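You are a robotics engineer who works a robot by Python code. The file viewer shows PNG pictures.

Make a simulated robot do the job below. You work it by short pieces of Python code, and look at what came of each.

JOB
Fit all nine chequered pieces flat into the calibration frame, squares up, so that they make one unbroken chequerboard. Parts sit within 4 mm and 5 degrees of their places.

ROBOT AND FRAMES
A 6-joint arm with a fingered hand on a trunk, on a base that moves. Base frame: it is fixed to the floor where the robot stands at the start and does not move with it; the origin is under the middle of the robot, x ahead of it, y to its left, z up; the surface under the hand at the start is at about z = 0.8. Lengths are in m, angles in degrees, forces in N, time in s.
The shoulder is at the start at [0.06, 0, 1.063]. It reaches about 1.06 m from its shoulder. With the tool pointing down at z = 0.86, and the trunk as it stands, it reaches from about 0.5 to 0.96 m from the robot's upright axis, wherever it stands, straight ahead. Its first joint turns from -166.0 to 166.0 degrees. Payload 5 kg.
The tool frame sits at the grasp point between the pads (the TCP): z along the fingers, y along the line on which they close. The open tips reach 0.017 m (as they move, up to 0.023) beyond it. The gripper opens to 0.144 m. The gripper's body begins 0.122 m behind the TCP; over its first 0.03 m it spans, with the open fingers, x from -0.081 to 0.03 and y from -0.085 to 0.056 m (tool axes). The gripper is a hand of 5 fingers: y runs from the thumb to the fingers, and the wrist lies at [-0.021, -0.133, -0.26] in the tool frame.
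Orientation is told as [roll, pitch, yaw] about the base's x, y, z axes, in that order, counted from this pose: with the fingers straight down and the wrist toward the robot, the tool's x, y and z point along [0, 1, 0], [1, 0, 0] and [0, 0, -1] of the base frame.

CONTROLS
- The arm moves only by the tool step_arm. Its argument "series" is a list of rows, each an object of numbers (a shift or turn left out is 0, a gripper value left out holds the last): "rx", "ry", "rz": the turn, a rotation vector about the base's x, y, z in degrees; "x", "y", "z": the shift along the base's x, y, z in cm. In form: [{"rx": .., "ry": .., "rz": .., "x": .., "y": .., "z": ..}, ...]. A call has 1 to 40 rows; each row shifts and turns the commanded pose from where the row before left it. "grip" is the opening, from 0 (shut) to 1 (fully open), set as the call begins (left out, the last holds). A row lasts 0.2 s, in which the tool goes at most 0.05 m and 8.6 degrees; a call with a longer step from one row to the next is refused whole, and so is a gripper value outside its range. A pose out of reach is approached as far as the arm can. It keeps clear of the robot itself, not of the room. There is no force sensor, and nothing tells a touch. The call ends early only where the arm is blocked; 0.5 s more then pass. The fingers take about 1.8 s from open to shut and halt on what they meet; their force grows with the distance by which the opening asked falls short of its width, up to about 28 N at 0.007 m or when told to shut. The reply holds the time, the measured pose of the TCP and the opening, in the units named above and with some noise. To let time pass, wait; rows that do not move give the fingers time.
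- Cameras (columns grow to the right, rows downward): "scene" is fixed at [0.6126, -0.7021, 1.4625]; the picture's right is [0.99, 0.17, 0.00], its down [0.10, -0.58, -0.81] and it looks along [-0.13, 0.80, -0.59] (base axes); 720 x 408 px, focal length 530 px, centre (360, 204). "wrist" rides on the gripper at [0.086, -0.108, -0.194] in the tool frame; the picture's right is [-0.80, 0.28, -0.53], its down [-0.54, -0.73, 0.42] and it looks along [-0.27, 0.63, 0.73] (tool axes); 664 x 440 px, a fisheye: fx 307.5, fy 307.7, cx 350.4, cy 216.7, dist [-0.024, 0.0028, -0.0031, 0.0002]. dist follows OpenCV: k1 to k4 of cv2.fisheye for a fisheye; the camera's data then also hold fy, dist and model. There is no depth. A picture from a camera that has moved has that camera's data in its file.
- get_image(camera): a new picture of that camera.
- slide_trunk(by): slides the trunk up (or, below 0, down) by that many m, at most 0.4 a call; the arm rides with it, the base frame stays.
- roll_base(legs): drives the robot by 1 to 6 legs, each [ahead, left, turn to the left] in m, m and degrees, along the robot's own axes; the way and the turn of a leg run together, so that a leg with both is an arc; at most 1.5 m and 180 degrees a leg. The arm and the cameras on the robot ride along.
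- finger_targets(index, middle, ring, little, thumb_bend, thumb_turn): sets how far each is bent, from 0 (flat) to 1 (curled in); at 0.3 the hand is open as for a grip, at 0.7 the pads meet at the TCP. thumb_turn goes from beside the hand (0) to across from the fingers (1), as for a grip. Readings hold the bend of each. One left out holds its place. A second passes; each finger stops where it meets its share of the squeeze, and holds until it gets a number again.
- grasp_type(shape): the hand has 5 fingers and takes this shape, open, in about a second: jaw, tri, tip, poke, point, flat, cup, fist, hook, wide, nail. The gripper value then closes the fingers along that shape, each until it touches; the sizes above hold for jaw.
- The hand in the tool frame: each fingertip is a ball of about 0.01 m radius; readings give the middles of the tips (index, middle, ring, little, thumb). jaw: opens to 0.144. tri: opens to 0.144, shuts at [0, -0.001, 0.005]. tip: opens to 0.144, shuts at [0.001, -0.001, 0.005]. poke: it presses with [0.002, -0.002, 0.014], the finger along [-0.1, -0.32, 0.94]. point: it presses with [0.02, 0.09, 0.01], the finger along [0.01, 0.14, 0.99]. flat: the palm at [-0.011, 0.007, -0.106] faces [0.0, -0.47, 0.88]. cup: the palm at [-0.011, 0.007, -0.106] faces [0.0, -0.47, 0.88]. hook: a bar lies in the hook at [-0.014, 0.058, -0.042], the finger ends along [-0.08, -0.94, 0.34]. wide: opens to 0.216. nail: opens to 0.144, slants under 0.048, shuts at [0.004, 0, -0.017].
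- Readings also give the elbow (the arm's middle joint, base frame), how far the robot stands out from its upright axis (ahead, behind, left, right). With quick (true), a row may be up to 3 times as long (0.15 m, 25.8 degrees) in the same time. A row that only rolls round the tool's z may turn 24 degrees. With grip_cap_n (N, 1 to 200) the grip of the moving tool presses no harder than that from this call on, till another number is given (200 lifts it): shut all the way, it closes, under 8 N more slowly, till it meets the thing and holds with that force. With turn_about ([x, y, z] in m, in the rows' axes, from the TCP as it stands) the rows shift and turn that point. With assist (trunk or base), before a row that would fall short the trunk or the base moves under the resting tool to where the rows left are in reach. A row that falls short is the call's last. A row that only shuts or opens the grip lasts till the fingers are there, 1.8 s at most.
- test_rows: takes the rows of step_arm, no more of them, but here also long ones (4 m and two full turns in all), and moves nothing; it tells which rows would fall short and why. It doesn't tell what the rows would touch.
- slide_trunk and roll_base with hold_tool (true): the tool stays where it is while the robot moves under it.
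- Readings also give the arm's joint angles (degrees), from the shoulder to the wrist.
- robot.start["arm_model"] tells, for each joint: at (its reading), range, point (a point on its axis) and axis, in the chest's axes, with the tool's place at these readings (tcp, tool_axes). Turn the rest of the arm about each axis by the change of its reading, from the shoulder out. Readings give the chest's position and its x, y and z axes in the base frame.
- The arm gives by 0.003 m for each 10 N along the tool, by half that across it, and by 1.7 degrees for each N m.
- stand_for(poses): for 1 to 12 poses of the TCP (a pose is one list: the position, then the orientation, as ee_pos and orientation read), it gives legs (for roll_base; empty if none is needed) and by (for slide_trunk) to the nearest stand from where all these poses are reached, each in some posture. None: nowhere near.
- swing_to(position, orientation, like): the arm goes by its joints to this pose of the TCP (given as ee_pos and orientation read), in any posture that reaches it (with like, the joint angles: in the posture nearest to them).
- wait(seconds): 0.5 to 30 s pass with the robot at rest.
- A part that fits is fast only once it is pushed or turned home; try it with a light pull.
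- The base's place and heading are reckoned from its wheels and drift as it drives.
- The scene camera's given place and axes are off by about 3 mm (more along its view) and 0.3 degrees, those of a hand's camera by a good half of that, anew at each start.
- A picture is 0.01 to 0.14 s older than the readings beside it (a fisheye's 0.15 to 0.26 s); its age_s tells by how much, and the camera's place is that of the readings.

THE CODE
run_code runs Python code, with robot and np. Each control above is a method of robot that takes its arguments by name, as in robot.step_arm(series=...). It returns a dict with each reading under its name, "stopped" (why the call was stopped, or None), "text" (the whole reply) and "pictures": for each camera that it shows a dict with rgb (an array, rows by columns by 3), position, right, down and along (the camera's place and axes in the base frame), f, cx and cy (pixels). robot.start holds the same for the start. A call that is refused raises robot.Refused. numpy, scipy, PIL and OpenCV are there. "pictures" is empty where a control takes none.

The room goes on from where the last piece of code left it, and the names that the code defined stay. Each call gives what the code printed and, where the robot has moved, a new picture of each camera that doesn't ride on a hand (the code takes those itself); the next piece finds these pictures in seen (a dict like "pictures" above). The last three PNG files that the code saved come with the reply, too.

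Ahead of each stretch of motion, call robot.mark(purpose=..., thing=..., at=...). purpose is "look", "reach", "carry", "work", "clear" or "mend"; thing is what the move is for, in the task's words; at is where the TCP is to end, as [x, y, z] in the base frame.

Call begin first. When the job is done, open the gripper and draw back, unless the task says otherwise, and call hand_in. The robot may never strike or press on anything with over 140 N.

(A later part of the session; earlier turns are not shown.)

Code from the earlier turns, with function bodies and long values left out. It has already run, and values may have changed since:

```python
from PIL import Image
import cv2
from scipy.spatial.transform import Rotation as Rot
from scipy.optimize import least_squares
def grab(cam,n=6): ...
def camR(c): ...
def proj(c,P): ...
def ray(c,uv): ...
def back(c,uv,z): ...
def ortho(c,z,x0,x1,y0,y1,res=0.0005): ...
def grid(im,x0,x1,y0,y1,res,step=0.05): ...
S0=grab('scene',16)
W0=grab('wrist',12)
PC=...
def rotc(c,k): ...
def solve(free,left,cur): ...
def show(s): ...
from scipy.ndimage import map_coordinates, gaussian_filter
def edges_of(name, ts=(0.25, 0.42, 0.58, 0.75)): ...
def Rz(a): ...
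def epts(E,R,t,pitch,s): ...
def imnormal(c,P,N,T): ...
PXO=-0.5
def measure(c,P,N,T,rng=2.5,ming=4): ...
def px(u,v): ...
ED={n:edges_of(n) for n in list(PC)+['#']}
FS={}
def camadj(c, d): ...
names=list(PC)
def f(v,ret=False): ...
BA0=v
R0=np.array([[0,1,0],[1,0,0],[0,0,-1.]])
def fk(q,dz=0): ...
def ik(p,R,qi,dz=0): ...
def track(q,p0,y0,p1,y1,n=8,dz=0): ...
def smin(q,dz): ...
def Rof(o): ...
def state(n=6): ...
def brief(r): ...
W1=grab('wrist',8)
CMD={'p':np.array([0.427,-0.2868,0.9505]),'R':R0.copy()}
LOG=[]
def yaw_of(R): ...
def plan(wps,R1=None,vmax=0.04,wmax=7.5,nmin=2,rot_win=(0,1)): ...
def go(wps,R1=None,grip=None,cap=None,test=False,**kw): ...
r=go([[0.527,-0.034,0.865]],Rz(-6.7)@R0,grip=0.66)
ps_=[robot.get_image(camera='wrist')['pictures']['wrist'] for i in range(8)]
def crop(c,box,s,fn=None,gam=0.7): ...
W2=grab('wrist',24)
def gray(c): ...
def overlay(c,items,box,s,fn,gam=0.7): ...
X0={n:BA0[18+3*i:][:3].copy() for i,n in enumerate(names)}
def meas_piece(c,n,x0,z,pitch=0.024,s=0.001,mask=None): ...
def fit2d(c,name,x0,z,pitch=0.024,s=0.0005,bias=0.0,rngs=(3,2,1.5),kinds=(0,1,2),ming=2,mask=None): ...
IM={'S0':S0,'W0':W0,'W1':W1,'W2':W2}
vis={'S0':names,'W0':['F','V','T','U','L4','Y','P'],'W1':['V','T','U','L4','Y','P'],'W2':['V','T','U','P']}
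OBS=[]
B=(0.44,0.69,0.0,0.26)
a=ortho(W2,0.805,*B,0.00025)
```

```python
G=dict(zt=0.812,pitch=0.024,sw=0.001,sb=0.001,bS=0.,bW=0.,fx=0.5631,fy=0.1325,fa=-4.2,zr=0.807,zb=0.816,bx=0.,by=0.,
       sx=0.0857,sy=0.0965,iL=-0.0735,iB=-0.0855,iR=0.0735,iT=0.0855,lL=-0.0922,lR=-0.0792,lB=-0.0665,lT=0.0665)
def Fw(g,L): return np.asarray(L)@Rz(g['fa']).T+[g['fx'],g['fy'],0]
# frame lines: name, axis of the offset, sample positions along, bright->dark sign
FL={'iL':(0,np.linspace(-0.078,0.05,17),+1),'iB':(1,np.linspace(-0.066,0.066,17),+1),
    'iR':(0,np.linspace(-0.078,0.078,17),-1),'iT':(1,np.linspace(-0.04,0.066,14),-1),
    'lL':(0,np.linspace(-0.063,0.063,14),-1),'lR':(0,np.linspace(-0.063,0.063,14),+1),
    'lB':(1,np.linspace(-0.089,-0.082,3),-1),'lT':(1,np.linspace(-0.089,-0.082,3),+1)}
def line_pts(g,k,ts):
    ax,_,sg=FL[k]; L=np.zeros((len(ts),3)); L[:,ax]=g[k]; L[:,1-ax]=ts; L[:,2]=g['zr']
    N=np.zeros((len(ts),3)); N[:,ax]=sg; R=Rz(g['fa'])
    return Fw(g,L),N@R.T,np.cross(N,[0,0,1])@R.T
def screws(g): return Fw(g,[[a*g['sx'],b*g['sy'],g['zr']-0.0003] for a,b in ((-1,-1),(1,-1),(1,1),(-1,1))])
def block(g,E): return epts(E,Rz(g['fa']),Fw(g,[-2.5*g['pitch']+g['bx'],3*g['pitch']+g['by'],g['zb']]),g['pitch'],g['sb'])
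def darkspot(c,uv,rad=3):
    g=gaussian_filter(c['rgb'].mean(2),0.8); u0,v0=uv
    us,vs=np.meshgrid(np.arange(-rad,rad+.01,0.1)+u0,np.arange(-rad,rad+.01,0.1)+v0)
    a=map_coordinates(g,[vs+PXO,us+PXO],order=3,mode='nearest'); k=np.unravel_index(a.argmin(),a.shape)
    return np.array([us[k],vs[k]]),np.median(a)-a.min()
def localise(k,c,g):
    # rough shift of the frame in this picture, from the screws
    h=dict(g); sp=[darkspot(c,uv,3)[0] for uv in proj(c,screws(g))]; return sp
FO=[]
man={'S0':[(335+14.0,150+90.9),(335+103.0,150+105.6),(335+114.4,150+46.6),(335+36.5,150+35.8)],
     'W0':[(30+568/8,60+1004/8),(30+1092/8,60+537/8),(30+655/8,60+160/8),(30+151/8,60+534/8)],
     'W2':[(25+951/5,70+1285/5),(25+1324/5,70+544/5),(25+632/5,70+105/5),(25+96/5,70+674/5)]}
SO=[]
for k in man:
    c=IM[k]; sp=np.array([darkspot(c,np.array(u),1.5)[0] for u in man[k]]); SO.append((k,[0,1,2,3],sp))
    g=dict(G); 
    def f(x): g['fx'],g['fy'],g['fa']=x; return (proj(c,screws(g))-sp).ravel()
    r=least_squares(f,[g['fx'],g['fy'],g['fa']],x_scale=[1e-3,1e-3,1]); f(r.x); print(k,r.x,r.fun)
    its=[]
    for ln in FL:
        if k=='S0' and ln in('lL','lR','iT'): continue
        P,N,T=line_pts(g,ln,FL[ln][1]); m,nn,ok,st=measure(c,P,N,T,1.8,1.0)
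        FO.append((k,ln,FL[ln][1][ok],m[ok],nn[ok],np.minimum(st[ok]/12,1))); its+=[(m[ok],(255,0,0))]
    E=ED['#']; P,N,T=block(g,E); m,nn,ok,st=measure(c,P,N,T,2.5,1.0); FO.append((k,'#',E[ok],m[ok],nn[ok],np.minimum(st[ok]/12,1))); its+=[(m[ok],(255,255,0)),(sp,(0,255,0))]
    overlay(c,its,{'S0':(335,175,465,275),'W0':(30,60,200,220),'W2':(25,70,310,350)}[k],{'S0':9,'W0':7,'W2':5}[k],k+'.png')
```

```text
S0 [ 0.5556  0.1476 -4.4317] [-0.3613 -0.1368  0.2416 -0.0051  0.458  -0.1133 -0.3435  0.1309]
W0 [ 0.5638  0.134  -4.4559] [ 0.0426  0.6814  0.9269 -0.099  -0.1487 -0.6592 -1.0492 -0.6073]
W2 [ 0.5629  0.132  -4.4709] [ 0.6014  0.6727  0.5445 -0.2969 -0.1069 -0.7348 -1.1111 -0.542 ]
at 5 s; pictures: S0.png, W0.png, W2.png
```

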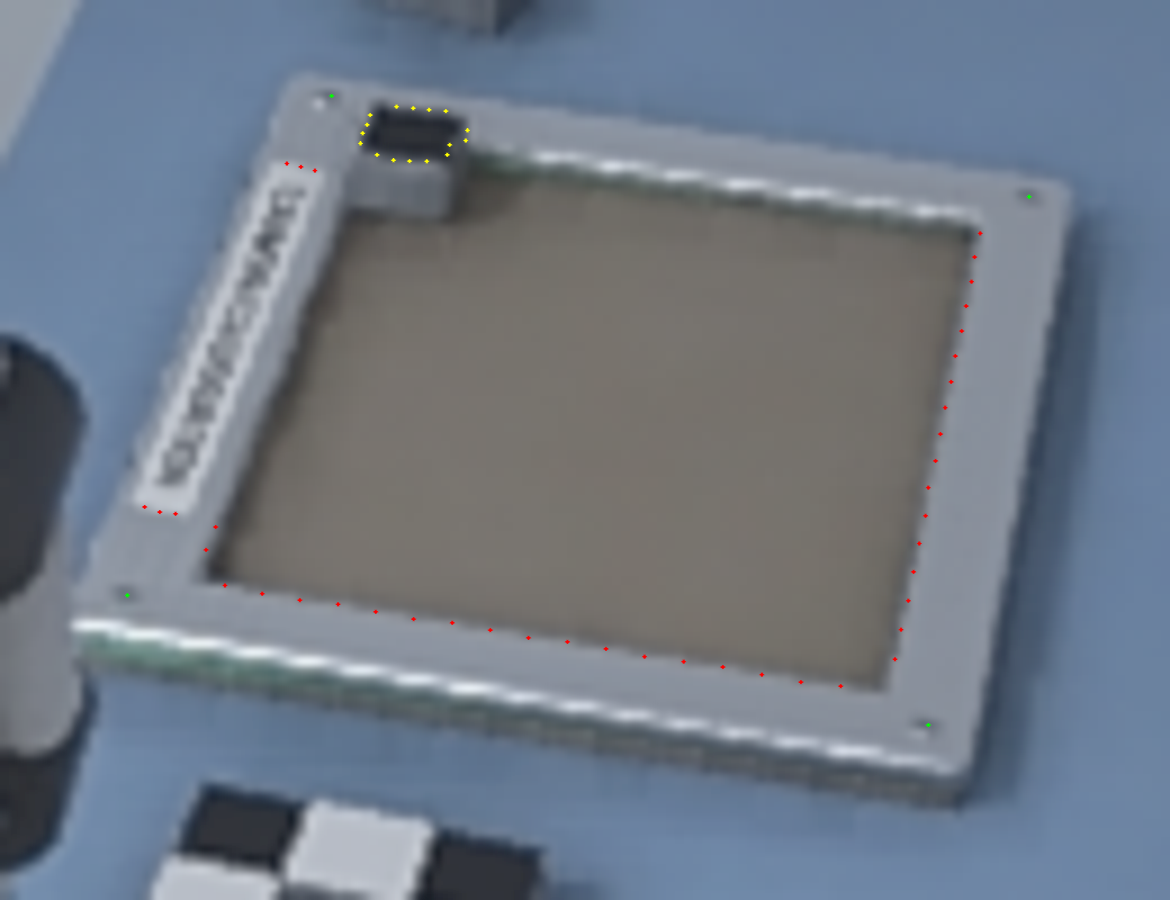

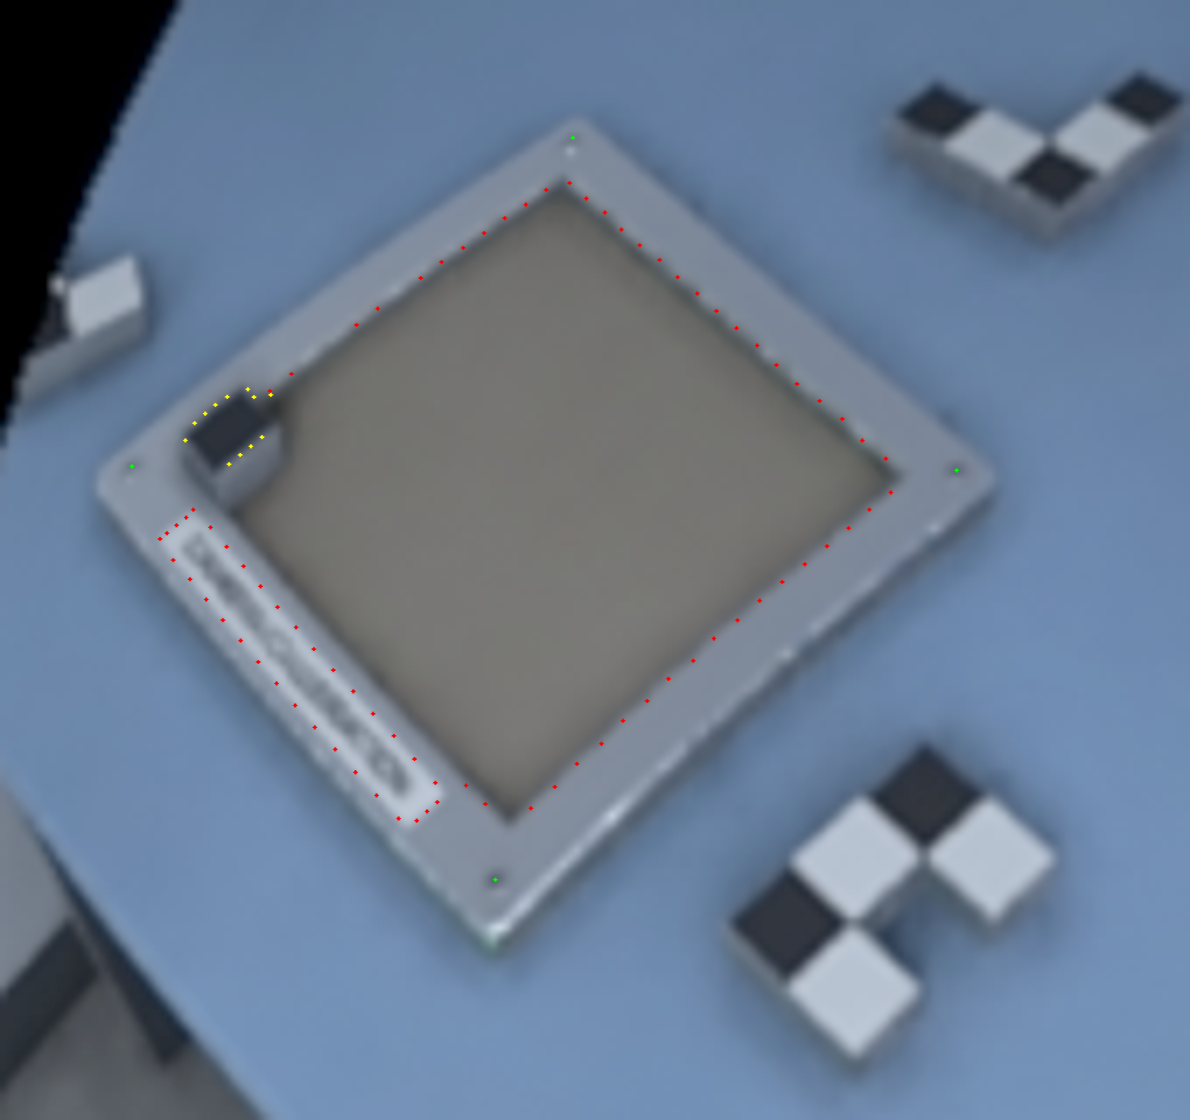

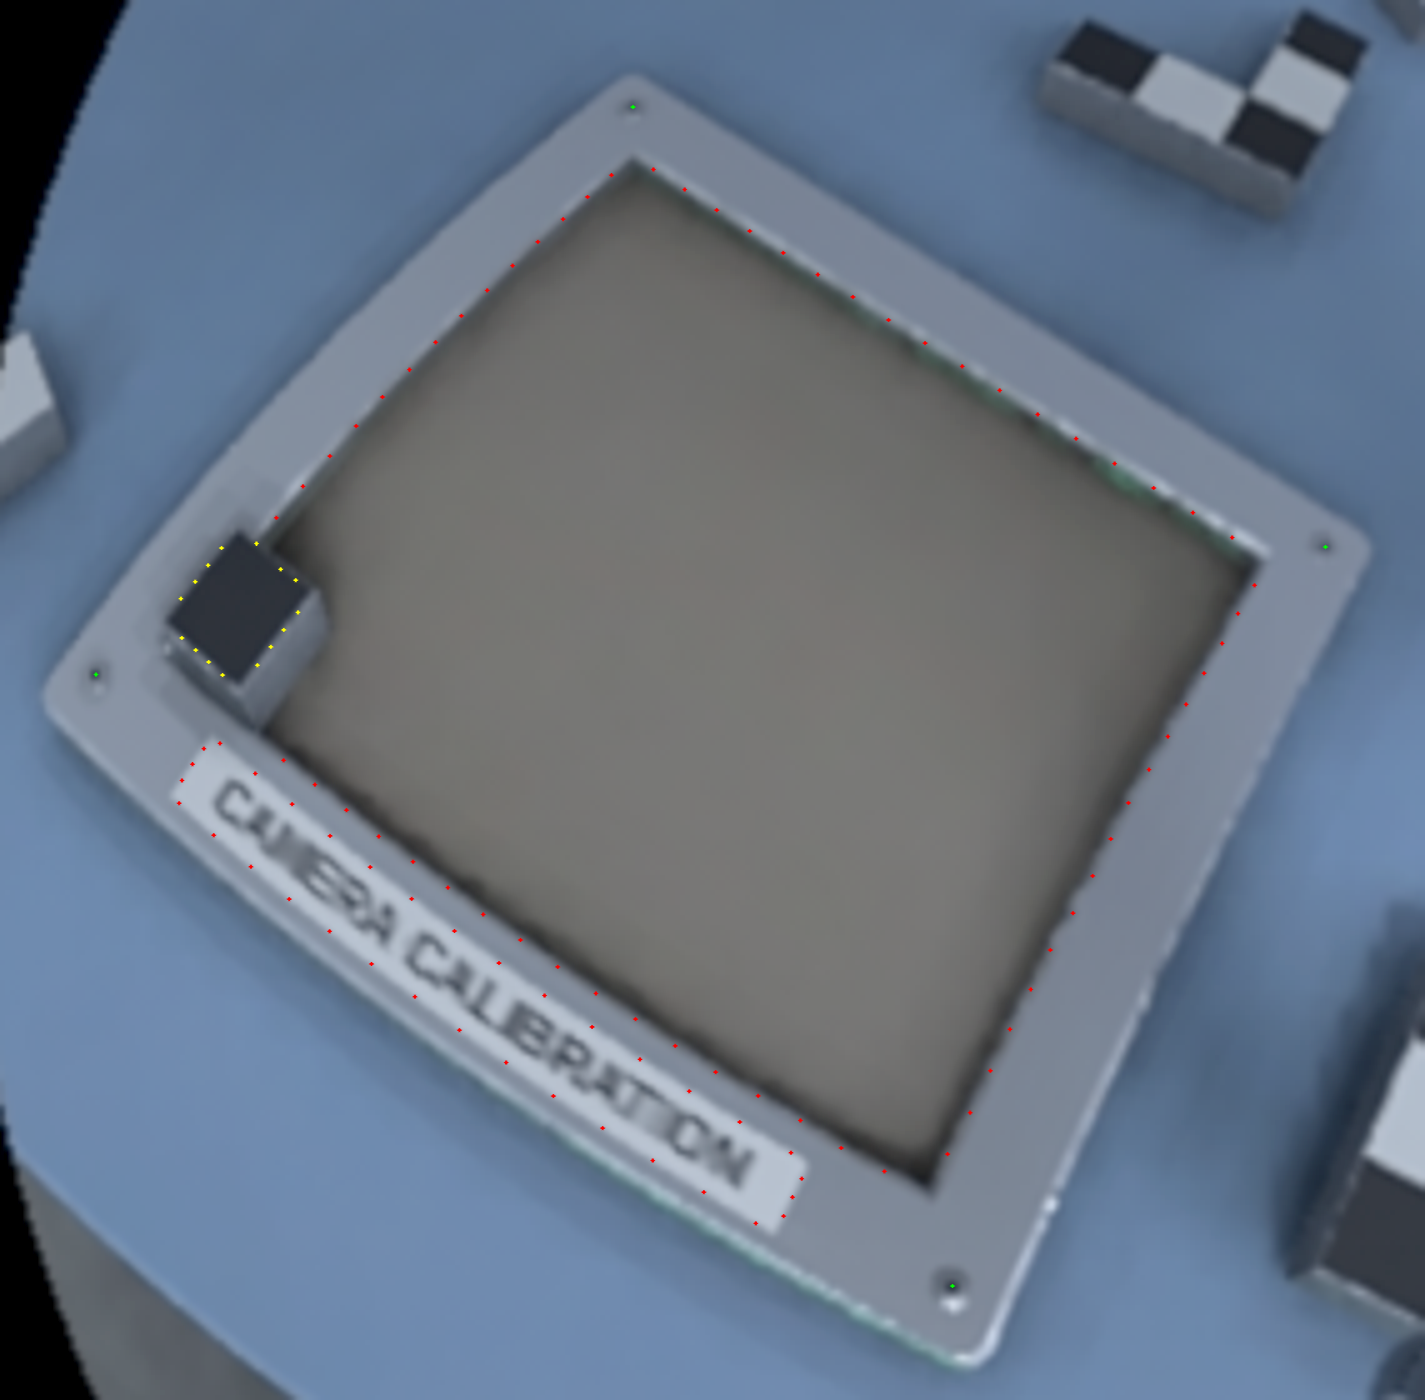

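```python
def wadj(c,mnt,d=np.zeros(6)):
    M=camR(c); return camadj(c,np.r_[mnt[:3]@M+d[:3],mnt[3:]@M+d[3:]])
XP={n:X0[n].copy() for n in names}; MNT=np.zeros(6); SCN=BA0[6:12].copy(); DI={}
def bundle(fixed=(),verbose=True):
    global MNT,SCN
    gk=[k for k in G if k not in fixed]; wk=[k for k in IM if k[0]=='W']; pk=list(XP)
    v0=np.r_[[G[k] for k in gk],SCN,MNT,np.concatenate([DI.get(k,np.zeros(6)) for k in wk]),np.concatenate([XP[n] for n in pk])]
    def unpack(v):
        g=dict(G); g.update(zip(gk,v)); o=len(gk); scn=v[o:o+6]; mnt=v[o+6:o+12]; o+=12
        di={k:v[o+6*i:o+6*i+6] for i,k in enumerate(wk)}; o+=6*len(wk)
        return g,scn,mnt,di,{n:v[o+3*i:o+3*i+3] for i,n in enumerate(pk)}
    def f(v,ret=False):
        g,scn,mnt,di,xp=unpack(v); cams={k:(wadj(IM[k],mnt,di[k]) if k[0]=='W' else camadj(IM[k],scn)) for k in IM}; out=[]; lab=[]
        for k,n,E,m,nn,w in OBS:
            x=xp[n]; P,_,_=epts(E,Rz(x[2]),np.array([x[0],x[1],g['zt']]),g['pitch'],np.where(E[:,6:7]==1,g['sw'],g['sb']))
            out.append((((m-proj(cams[k],P))*nn).sum(1)-g['b'+k[0]])*w/0.3); lab.append((k,n))
        for k,ln,ts,m,nn,w in FO:
            P=block(g,ts)[0] if ln=='#' else line_pts(g,ln,ts)[0]
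            out.append((((m-proj(cams[k],P))*nn).sum(1)-g['b'+k[0]])*w/(0.4 if ln[0]!='i' else 0.7)); lab.append((k,ln))
        for k,ids,sp in SO: out.append((proj(cams[k],screws(g)[ids])-sp).ravel()/0.4); lab.append((k,'screws'))
        if ret: return dict(zip(lab,out))
        out+=[scn[:3]/0.003,scn[3:]/np.radians(0.25),mnt[:3]/0.0012,mnt[3:]/np.radians(0.15),np.array([g['bx'],g['by']])/0.0003]
        for k in wk: out+=[di[k][:3]/0.0006,di[k][3:]/np.radians(0.08)]
        return np.concatenate(out)
    r=least_squares(f,v0,loss='soft_l1',f_scale=1.5,x_scale='jac',max_nfev=40); sd=np.sqrt(np.diag(np.linalg.pinv(r.jac.T@r.jac,rcond=1e-16)))
    g,SCN,MNT,di,xp=unpack(r.x); G.update(g); DI.update(di); XP.update(xp)
    if verbose:
        print({k:(round(float(G[k])*(1 if k in('fa','bS','bW') else 1000),2),round(float(s)*(1 if k in('fa','bS','bW') else 1000),2)) for k,s in zip(gk,sd)})
        print('scene',SCN[:3]*1000,np.degrees(SCN[3:]),'mount',MNT[:3]*1000,np.degrees(MNT[3:]))
        for k in wk: print(k,DI[k][:3]*1000,np.degrees(DI[k][3:]))
        for n in pk: print(n,XP[n])
        print({k:round(float(np.sqrt(np.mean(x**2))),2) for k,x in f(r.x,True).items() if len(x)})
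bundle()
```

```text
{'zt': (814.45, 1.53), 'pitch': (23.95, 0.07), 'sw': (0.86, 0.04), 'sb': (1.17, 0.06), 'bS': (0.06, 0.02), 'bW': (-0.07, 0.02), 'fx': (559.88, 1.35), 'fy': (131.43, 1.52), 'fa': (-4.56, 0.12), 'zr': (809.75, 1.56), 'zb': (819.15, 1.61), 'bx': (0.59, 0.28), 'by': (-0.3, 0.32), 'sx': (83.82, 0.3), 'sy': (94.39, 0.34), 'iL': (-72.48, 0.31), 'iB': (-85.48, 0.36), 'iR': (72.7, 0.32), 'iT': (83.01, 0.38), 'lL': (-90.89, 0.32), 'lR': (-77.65, 0.29), 'lB': (-65.56, 0.34), 'lT': (64.79, 0.35)}
scene [-0.6519  5.2179 -1.2426] [-0.4758 -0.1694 -0.0902] mount [0.5921 0.1766 0.0459] [-0.0956 -0.1852  0.0408]
W0 [-0.5245  0.3433  0.2523] [0.0102 0.0083 0.0254]
W1 [ 0.5982 -0.7111  0.2317] [-0.0251 -0.0371 -0.0021]
W2 [-0.0192  0.1015 -0.4741] [ 0.0569  0.0698 -0.0282]
N [  0.5276   0.5116 -10.2305]
L3 [  0.4896   0.3022 -22.9571]
F [0.7977 0.3054 8.7517]
V [0.7382 0.0864 4.2919]
T [  0.845    0.0735 -30.215 ]
U [ 0.501  -0.0485 -6.7462]
L4 [ 0.6542 -0.0973 25.6006]
Y [ 0.7696 -0.1147 -6.8013]
P [ 0.4711 -0.2152  0.8231]
{('S0', 'N'): 0.37, ('S0', 'L3'): 0.36, ('S0', 'F'): 0.37, ('S0', 'V'): 0.58, ('S0', 'T'): 0.3, ('S0', 'U'): 0.37, ('S0', 'L4'): 0.42, ('S0', 'Y'): 0.48, ('S0', 'P'): 0.4, ('W0', 'F'): 0.39, ('W0', 'V'): 0.3, ('W0', 'T'): 0.33, ('W0', 'U'): 0.3, ('W0', 'L4'): 0.42, ('W0', 'Y'): 0.33, ('W0', 'P'): 0.39, ('W1', 'V'): 0.35, ('W1', 'T'): 0.37, ('W1', 'U'): 0.3, ('W1', 'L4'): 0.49, ('W1', 'Y'): 0.25, ('W1', 'P'): 0.39, ('W2', 'V'): 0.39, ('W2', 'T'): 0.33, ('W2', 'U'): 0.76, ('W2', 'P'): 0.45, ('S0', 'iL'): 0.24, ('S0', 'iB'): 0.19, ('S0', 'iR'): 0.71, ('S0', 'lB'): 0.74, ('S0', 'lT'): 0.33, ('S0', '#'): 0.78, ('W0', 'iL'): 0.15, ('W0', 'iB'): 0.23, ('W0', 'iR'): 0.27, ('W0', 'iT'): 0.52, ('W0', 'lL'): 0.34, ('W0', 'lR'): 0.43, ('W0', 'lB'): 0.3, ('W0',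 'lT'): 0.12, ('W0', '#'): 0.71, ('W2', 'iL'): 0.22, ('W2', 'iB'): 0.41, ('W2', 'iR'): 0.36, ('W2', 'iT'): 0.19, ('W2', 'lL'): 0.19, ('W2', 'lR'): 0.21, ('W2', 'lB'): 0.26, ('W2', 'lT'): 0.11, ('W2', '#'): 0.27, ('S0', 'screws'): 1.25, ('W0', 'screws'): 0.97, ('W2', 'screws'): 0.37}
at 5 s; pictures: none, as the robot has not moved
```

```python
G['pitch']=0.024
bundle(fixed=('pitch',))
def cam(k): return wadj(IM[k],MNT,DI[k]) if k[0]=='W' else camadj(IM[k],SCN)
def outline(n,s):
    cs=PC[n][0] if n in PC else [(0,0)]; segs=[]
    for c in cs:
        for d in [(1,0),(0,1),(-1,0),(0,-1)]:
            if (c[0]+d[0],c[1]+d[1]) in cs: continue
            t=(-d[1],d[0]); e=[]
            for sg in(-1,1):
                side=(c[0]+sg*t[0],c[1]+sg*t[1]); diag=(side[0]+d[0],side[1]+d[1])
                ext=-s if side not in cs else (s if diag in cs else 0)
                e.append((np.array(c)+0.5*np.array(d)+0.5*sg*np.array(t))*0.024-np.array(d)*s+sg*np.array(t)*ext)
            segs.append(e)
    return np.array(segs)
def drawpiece(im,c,n,R,t,box,sc,s=0.0005,H=0.016,col=(255,0,0),bottom=True):
    for a,b in outline(n,s):
        L=np.array([[*a,0],[*b,0],[*b,-H],[*a,-H]]); uv=((proj(c,L@R.T+t)-box[:2])*sc*16).astype(int)
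        cv2.line(im,tuple(uv[0]),tuple(uv[1]),col,1,cv2.LINE_AA,4)
        if bottom: cv2.line(im,tuple(uv[2]),tuple(uv[3]),(255,255,0),1,cv2.LINE_AA,4)
for fn,k,box,sc,ns in (('a.png','W2',(275,245,365,345),12,['U']),('b.png','W2',(225,45,345,120),12,['V','T']),('c.png','W1',(120,105,275,270),8,['U','P'])):
    im=crop(IM[k],box,sc).copy()
    for n in ns: drawpiece(im,cam(k),n,Rz(XP[n][2]),np.r_[XP[n][:2],G['zt']],box,sc)
    Image.fromarray(im).save(fn)
```

```text
{'zt': (813.86, 1.29), 'sw': (0.86, 0.04), 'sb': (1.18, 0.06), 'bS': (0.06, 0.02), 'bW': (-0.07, 0.02), 'fx': (560.05, 1.33), 'fy': (131.85, 1.39), 'fa': (-4.56, 0.12), 'zr': (809.15, 1.31), 'zb': (818.54, 1.35), 'bx': (0.61, 0.28), 'by': (-0.31, 0.32), 'sx': (83.95, 0.23), 'sy': (94.53, 0.28), 'iL': (-72.59, 0.26), 'iB': (-85.61, 0.31), 'iR': (72.81, 0.28), 'iT': (83.14, 0.34), 'lL': (-91.04, 0.25), 'lR': (-77.77, 0.24), 'lB': (-65.66, 0.31), 'lT': (64.89, 0.33)}
scene [-0.3973  4.4316 -0.8019] [-0.4795 -0.1704 -0.089 ] mount [ 0.4445  0.2542 -0.0066] [-0.0929 -0.183   0.0401]
W0 [-0.6159  0.2178  0.3703] [0.0082 0.0056 0.0246]
W1 [ 0.5272 -0.8461  0.2052] [-0.0275 -0.0367 -0.0029]
W2 [ 0.0694  0.2928 -0.6207] [ 0.0628  0.0718 -0.0261]
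N [  0.5277   0.5125 -10.2213]
L3 [  0.4897   0.3029 -22.9609]
F [0.7982 0.3061 8.758 ]
V [0.7387 0.0867 4.2961]
T [  0.8456   0.0738 -30.2121]
U [ 0.5011 -0.0483 -6.7446]
L4 [ 0.6545 -0.0972 25.6   ]
Y [ 0.7701 -0.1146 -6.7966]
P [ 0.4711 -0.2152  0.8262]
{('S0', 'N'): 0.37, ('S0', 'L3'): 0.36, ('S0', 'F'): 0.37, ('S0', 'V'): 0.58, ('S0', 'T'): 0.3, ('S0', 'U'): 0.37, ('S0', 'L4'): 0.42, ('S0', 'Y'): 0.48, ('S0', 'P'): 0.4, ('W0', 'F'): 0.39, ('W0', 'V'): 0.3, ('W0', 'T'): 0.33, ('W0', 'U'): 0.29, ('W0', 'L4'): 0.42, ('W0', 'Y'): 0.33, ('W0', 'P'): 0.39, ('W1', 'V'): 0.35, ('W1', 'T'): 0.37, ('W1', 'U'): 0.3, ('W1', 'L4'): 0.48, ('W1', 'Y'): 0.25, ('W1', 'P'): 0.39, ('W2', 'V'): 0.39, ('W2', 'T'): 0.33, ('W2', 'U'): 0.76, ('W2', 'P'): 0.45, ('S0', 'iL'): 0.25, ('S0', 'iB'): 0.19, ('S0', 'iR'): 0.71, ('S0', 'lB'): 0.75, ('S0', 'lT'): 0.33, ('S0', '#'): 0.78, ('W0', 'iL'): 0.15, ('W0', 'iB'): 0.23, ('W0', 'iR'): 0.27, ('W0', 'iT'): 0.53, ('W0', 'lL'): 0.33, ('W0', 'lR'): 0.44, ('W0', 'lB'): 0.29, ('W0', 'lT'): 0.12, ('W0', '#'): 0.71, ('W2', 'iL'): 0.22, ('W2', 'iB'): 0.41, ('W2', 'iR'): 0.36, ('W2', 'iT'): 0.19, ('W2', 'lL'): 0.19, ('W2', 'lR'): 0.21, ('W2', 'lB'): 0.26, ('W2', 'lT'): 0.11, ('W2', '#'): 0.28, ('S0', 'screws'): 1.25, ('W0', 'screws'): 0.97, ('W2', 'screws'): 0.37}
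at 5 s; pictures: a.png, b.png, c.png
```

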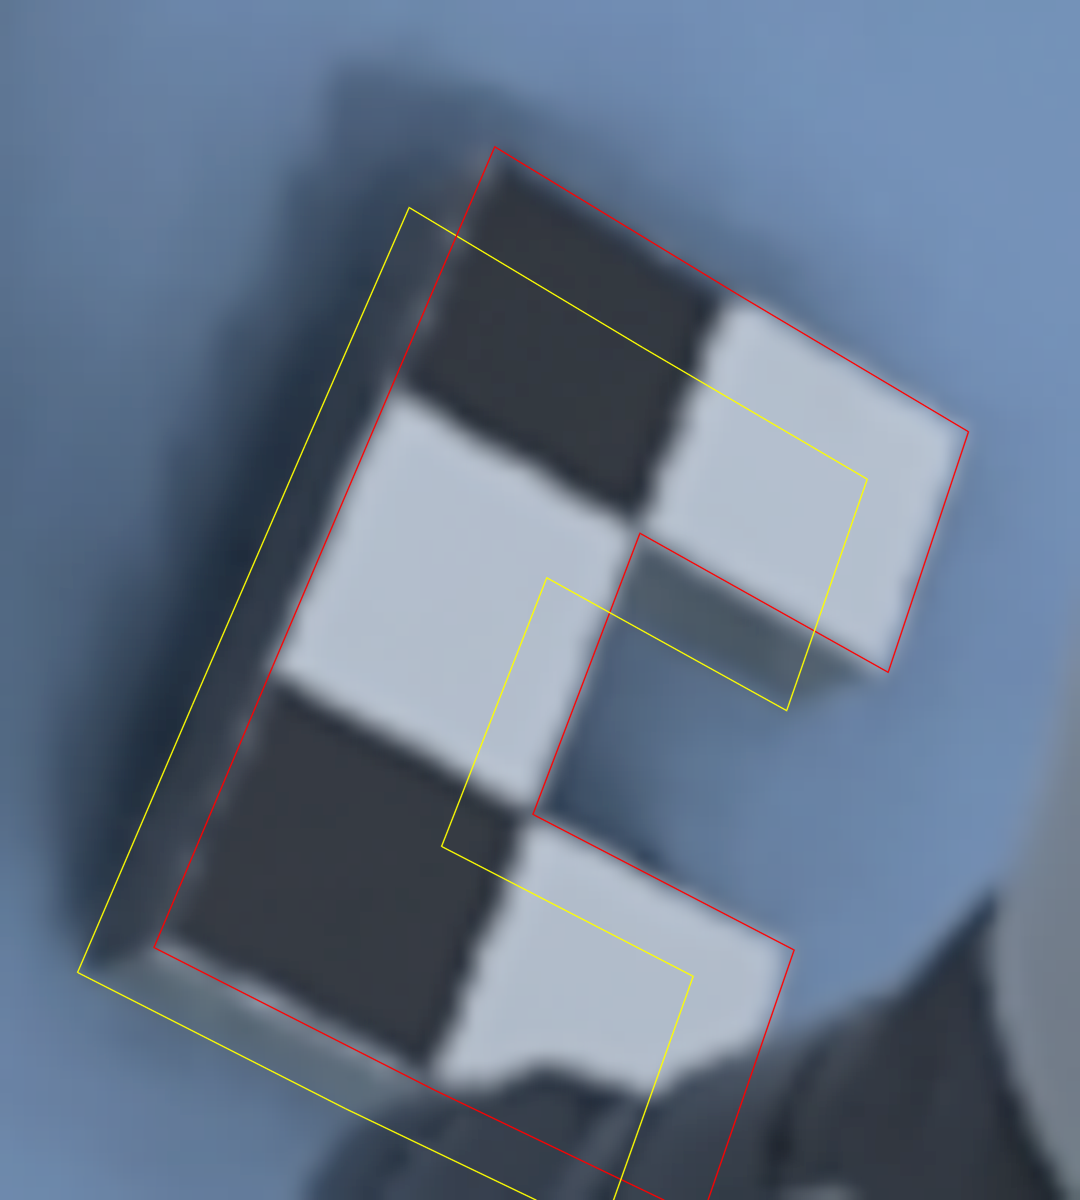

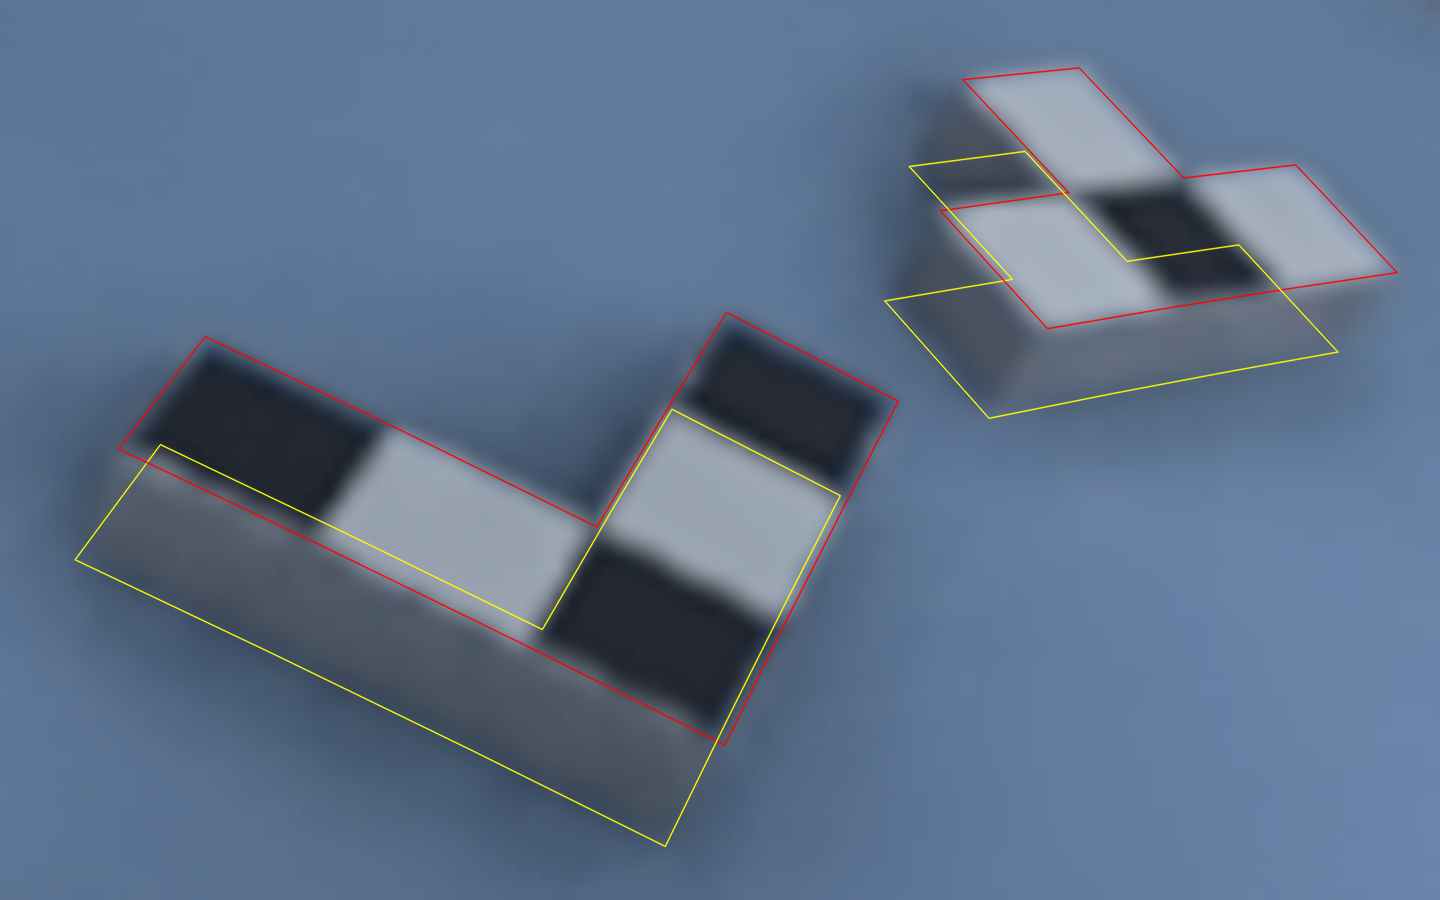

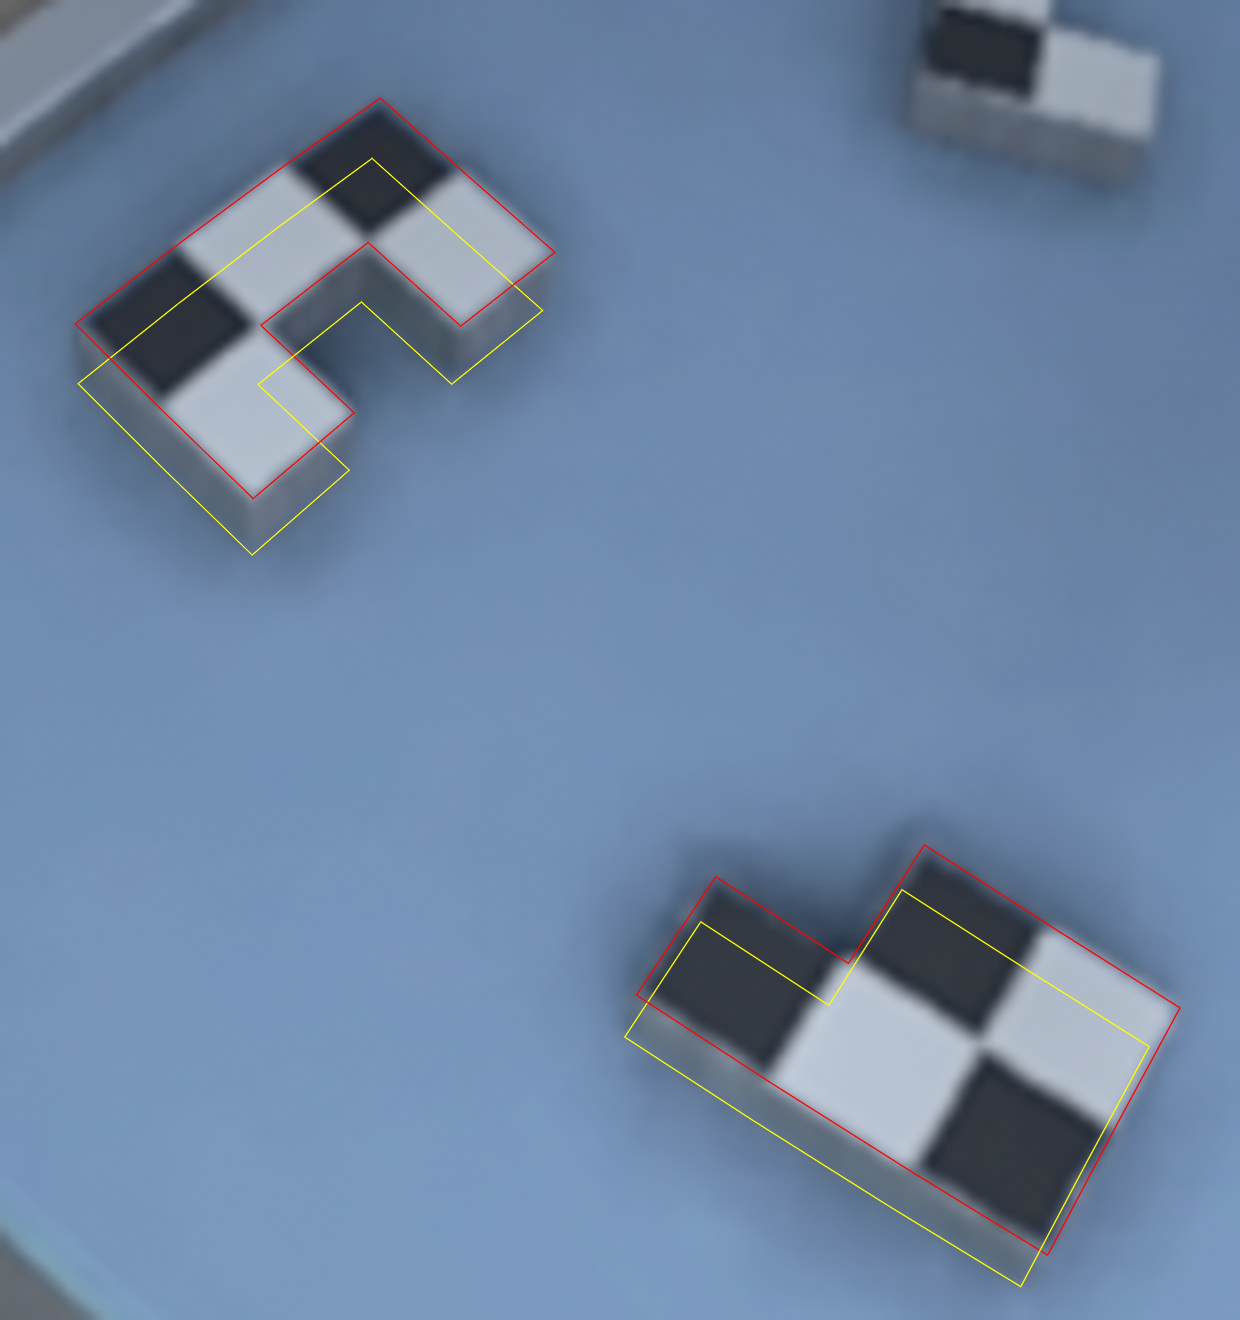

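```python
TM=np.array([0.0864,-0.108,-0.194]); RM=0.5*(camR(W0)@R0+camR(W1)@R0); u_,s_,v_=np.linalg.svd(RM); RM=u_@v_
def tcp_of(c,mnt=None):
    # tool pose from a (corrected) wrist camera pose
    mnt=MNT if mnt is None else mnt
    Mtrue=RM@Rot.from_rotvec(mnt[3:]@RM).as_matrix().T; tm=TM+mnt[:3]@RM
    R=camR(c).T@Mtrue; return c['position']-R@tm,R
def eul(R): return Rot.from_matrix(R@R0.T).as_euler('xyz',degrees=True)
p,R=tcp_of(cam('W2')); print(p,eul(R))
def gpoint(n,loc,x=None):
    x=XP[n] if x is None else x
    return (np.r_[x[:2],0]+Rz(x[2])@np.r_[np.array(loc)*0.024,0])[:2]
tgt=np.r_[gpoint('U',(1,0.6)),G['zt']-0.0035+0.005]; print(tgt)
robot.mark(purpose='reach',thing='U-shaped chequered piece',at=tgt.tolist())
r=go([CMD['p']+tgt-p],Rz(XP['U'][2]-eul(R)[2])@CMD['R'],grip=0.58,vmax=0.015)
W3=grab('wrist',12); p,R=tcp_of(wadj(W3,MNT)); print(p,eul(R))
im=crop(W3,(250,170,430,400),6).copy(); drawpiece(im,wadj(W3,MNT),'U',Rz(XP['U'][2]),np.r_[XP['U'][:2],G['zt']],(250,170),6); Image.fromarray(im).save('a.png')
```

```text
[ 0.5289 -0.0305  0.8641] [-0.0186  0.2383 -6.8034]
[ 0.5266 -0.0368  0.8154]
t 6.9 stop None pos [0.5257, -0.0382, 0.8171] ori [0.1, 0.2, -6.7] w 0.0829 tips [0.0006, 0.0504, 0.0063] [0.0, -0.0531, 0.004] q [7.7, -8.3, 0.0, 136.7, -1.9, 17.0, -7.1] chest [0.0002, 0.0002, 0.9465]
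   cmd [ 0.5248 -0.0404  0.8163] yaw -6.64 meas-cmd mm [0.9 2.2 0.8] rows 5
[ 0.5253 -0.038   0.8181] [-0.0124  0.0658 -6.7772]
at 7 s; pictures: scene, a.png
```

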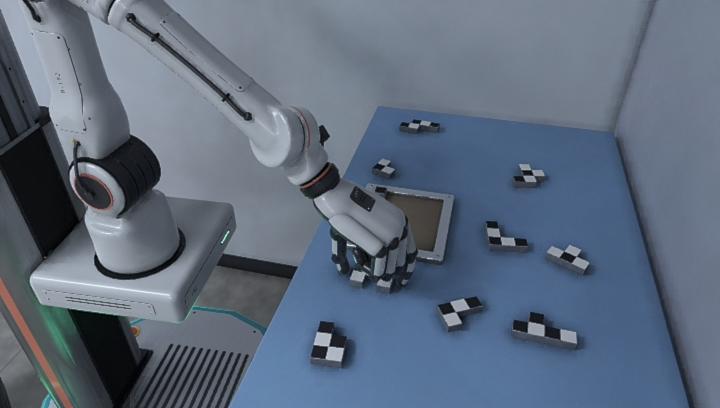

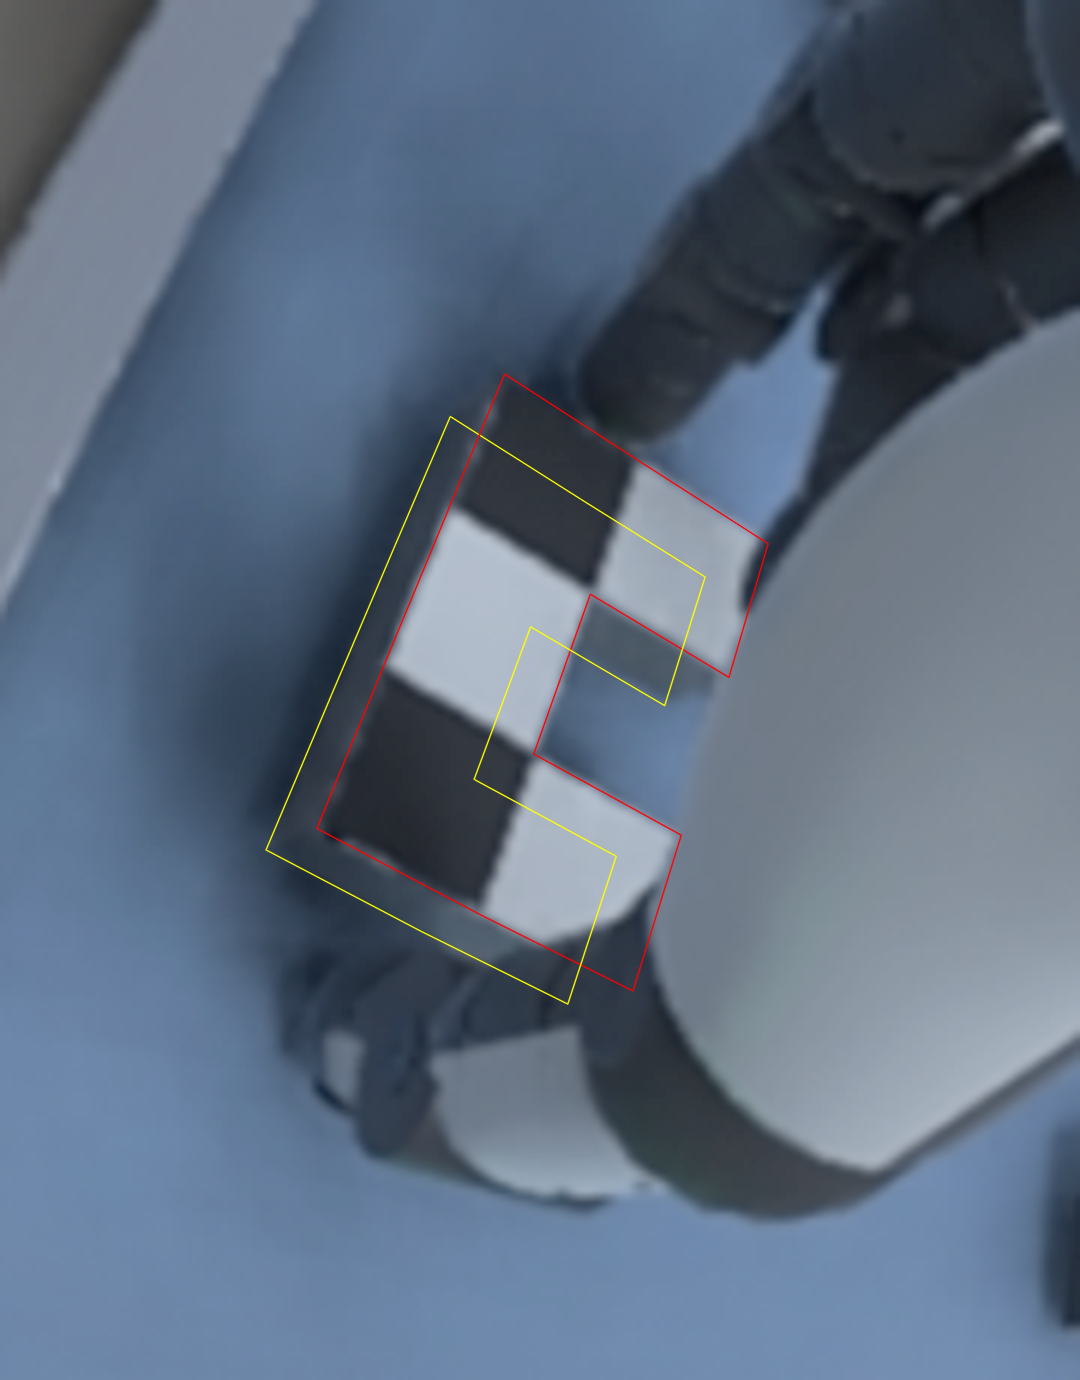

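```python
from scipy.ndimage import binary_dilation
TC=dict(W0); TC['position']=TM.copy(); TC['right'],TC['down'],TC['along']=RM
def handmask(tips,grow=2):
    m=np.zeros((440,664),np.uint8); c=wadj(TC,MNT); it=np.array(tips[0]); th=np.array(tips[4])
    def caps(a,b,ra,rb):
        for t in np.linspace(0,1,14):
            P=a*(1-t)+b*t; uv=proj(c,P); rr=307*(ra*(1-t)+rb*t)/np.linalg.norm(P-c['position'])
            cv2.circle(m,(int(uv[0]),int(uv[1])),int(rr+grow),1,-1)
    base=np.array([0.0,-0.035,-0.135]); mcp=np.array([0.001,-0.042+0.42*th[1],-0.066]); ip=np.array([0.001,-0.02+0.75*th[1],-0.026])
    caps(th,ip,0.0098,0.0115); caps(ip,mcp,0.0115,0.014); caps(mcp+[0,0.004,-0.012],base,0.017,0.025)
    k1=np.array([0.008,0.04+0.45*it[1],-0.045]); k0=np.array([0.01,0.035,-0.1])
    caps(it,k1,0.0092,0.011); caps(k1,k0,0.011,0.016)
    cv2.fillPoly(m,[np.array([(376,262),(385,225),(430,135),(664,200),(664,440),(480,440),(420,300)])],1)
    yy,xx=np.mgrid[:440,:664]; m[np.hypot(xx-350.4,yy-216.7)>328]=1
    return m>0
def showmask(c,m,box,s,fn=None):
    im=crop(c,box,s).copy(); mm=np.kron(m[box[1]:box[3],box[0]:box[2]],np.ones((s,s)))>0
    im[mm]=(im[mm]*0.7+np.array([70,0,0])).astype(np.uint8)
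    if fn: Image.fromarray(im).save(fn)
    return im
showmask(W3,handmask(LOG[-1]['fingertips']),(250,120,520,420),4,'a.png')
showmask(W2,handmask(LOG[-2]['fingertips']),(250,120,520,420),4,'b.png');
```

```text
at 7 s; pictures: a.png, b.png
```

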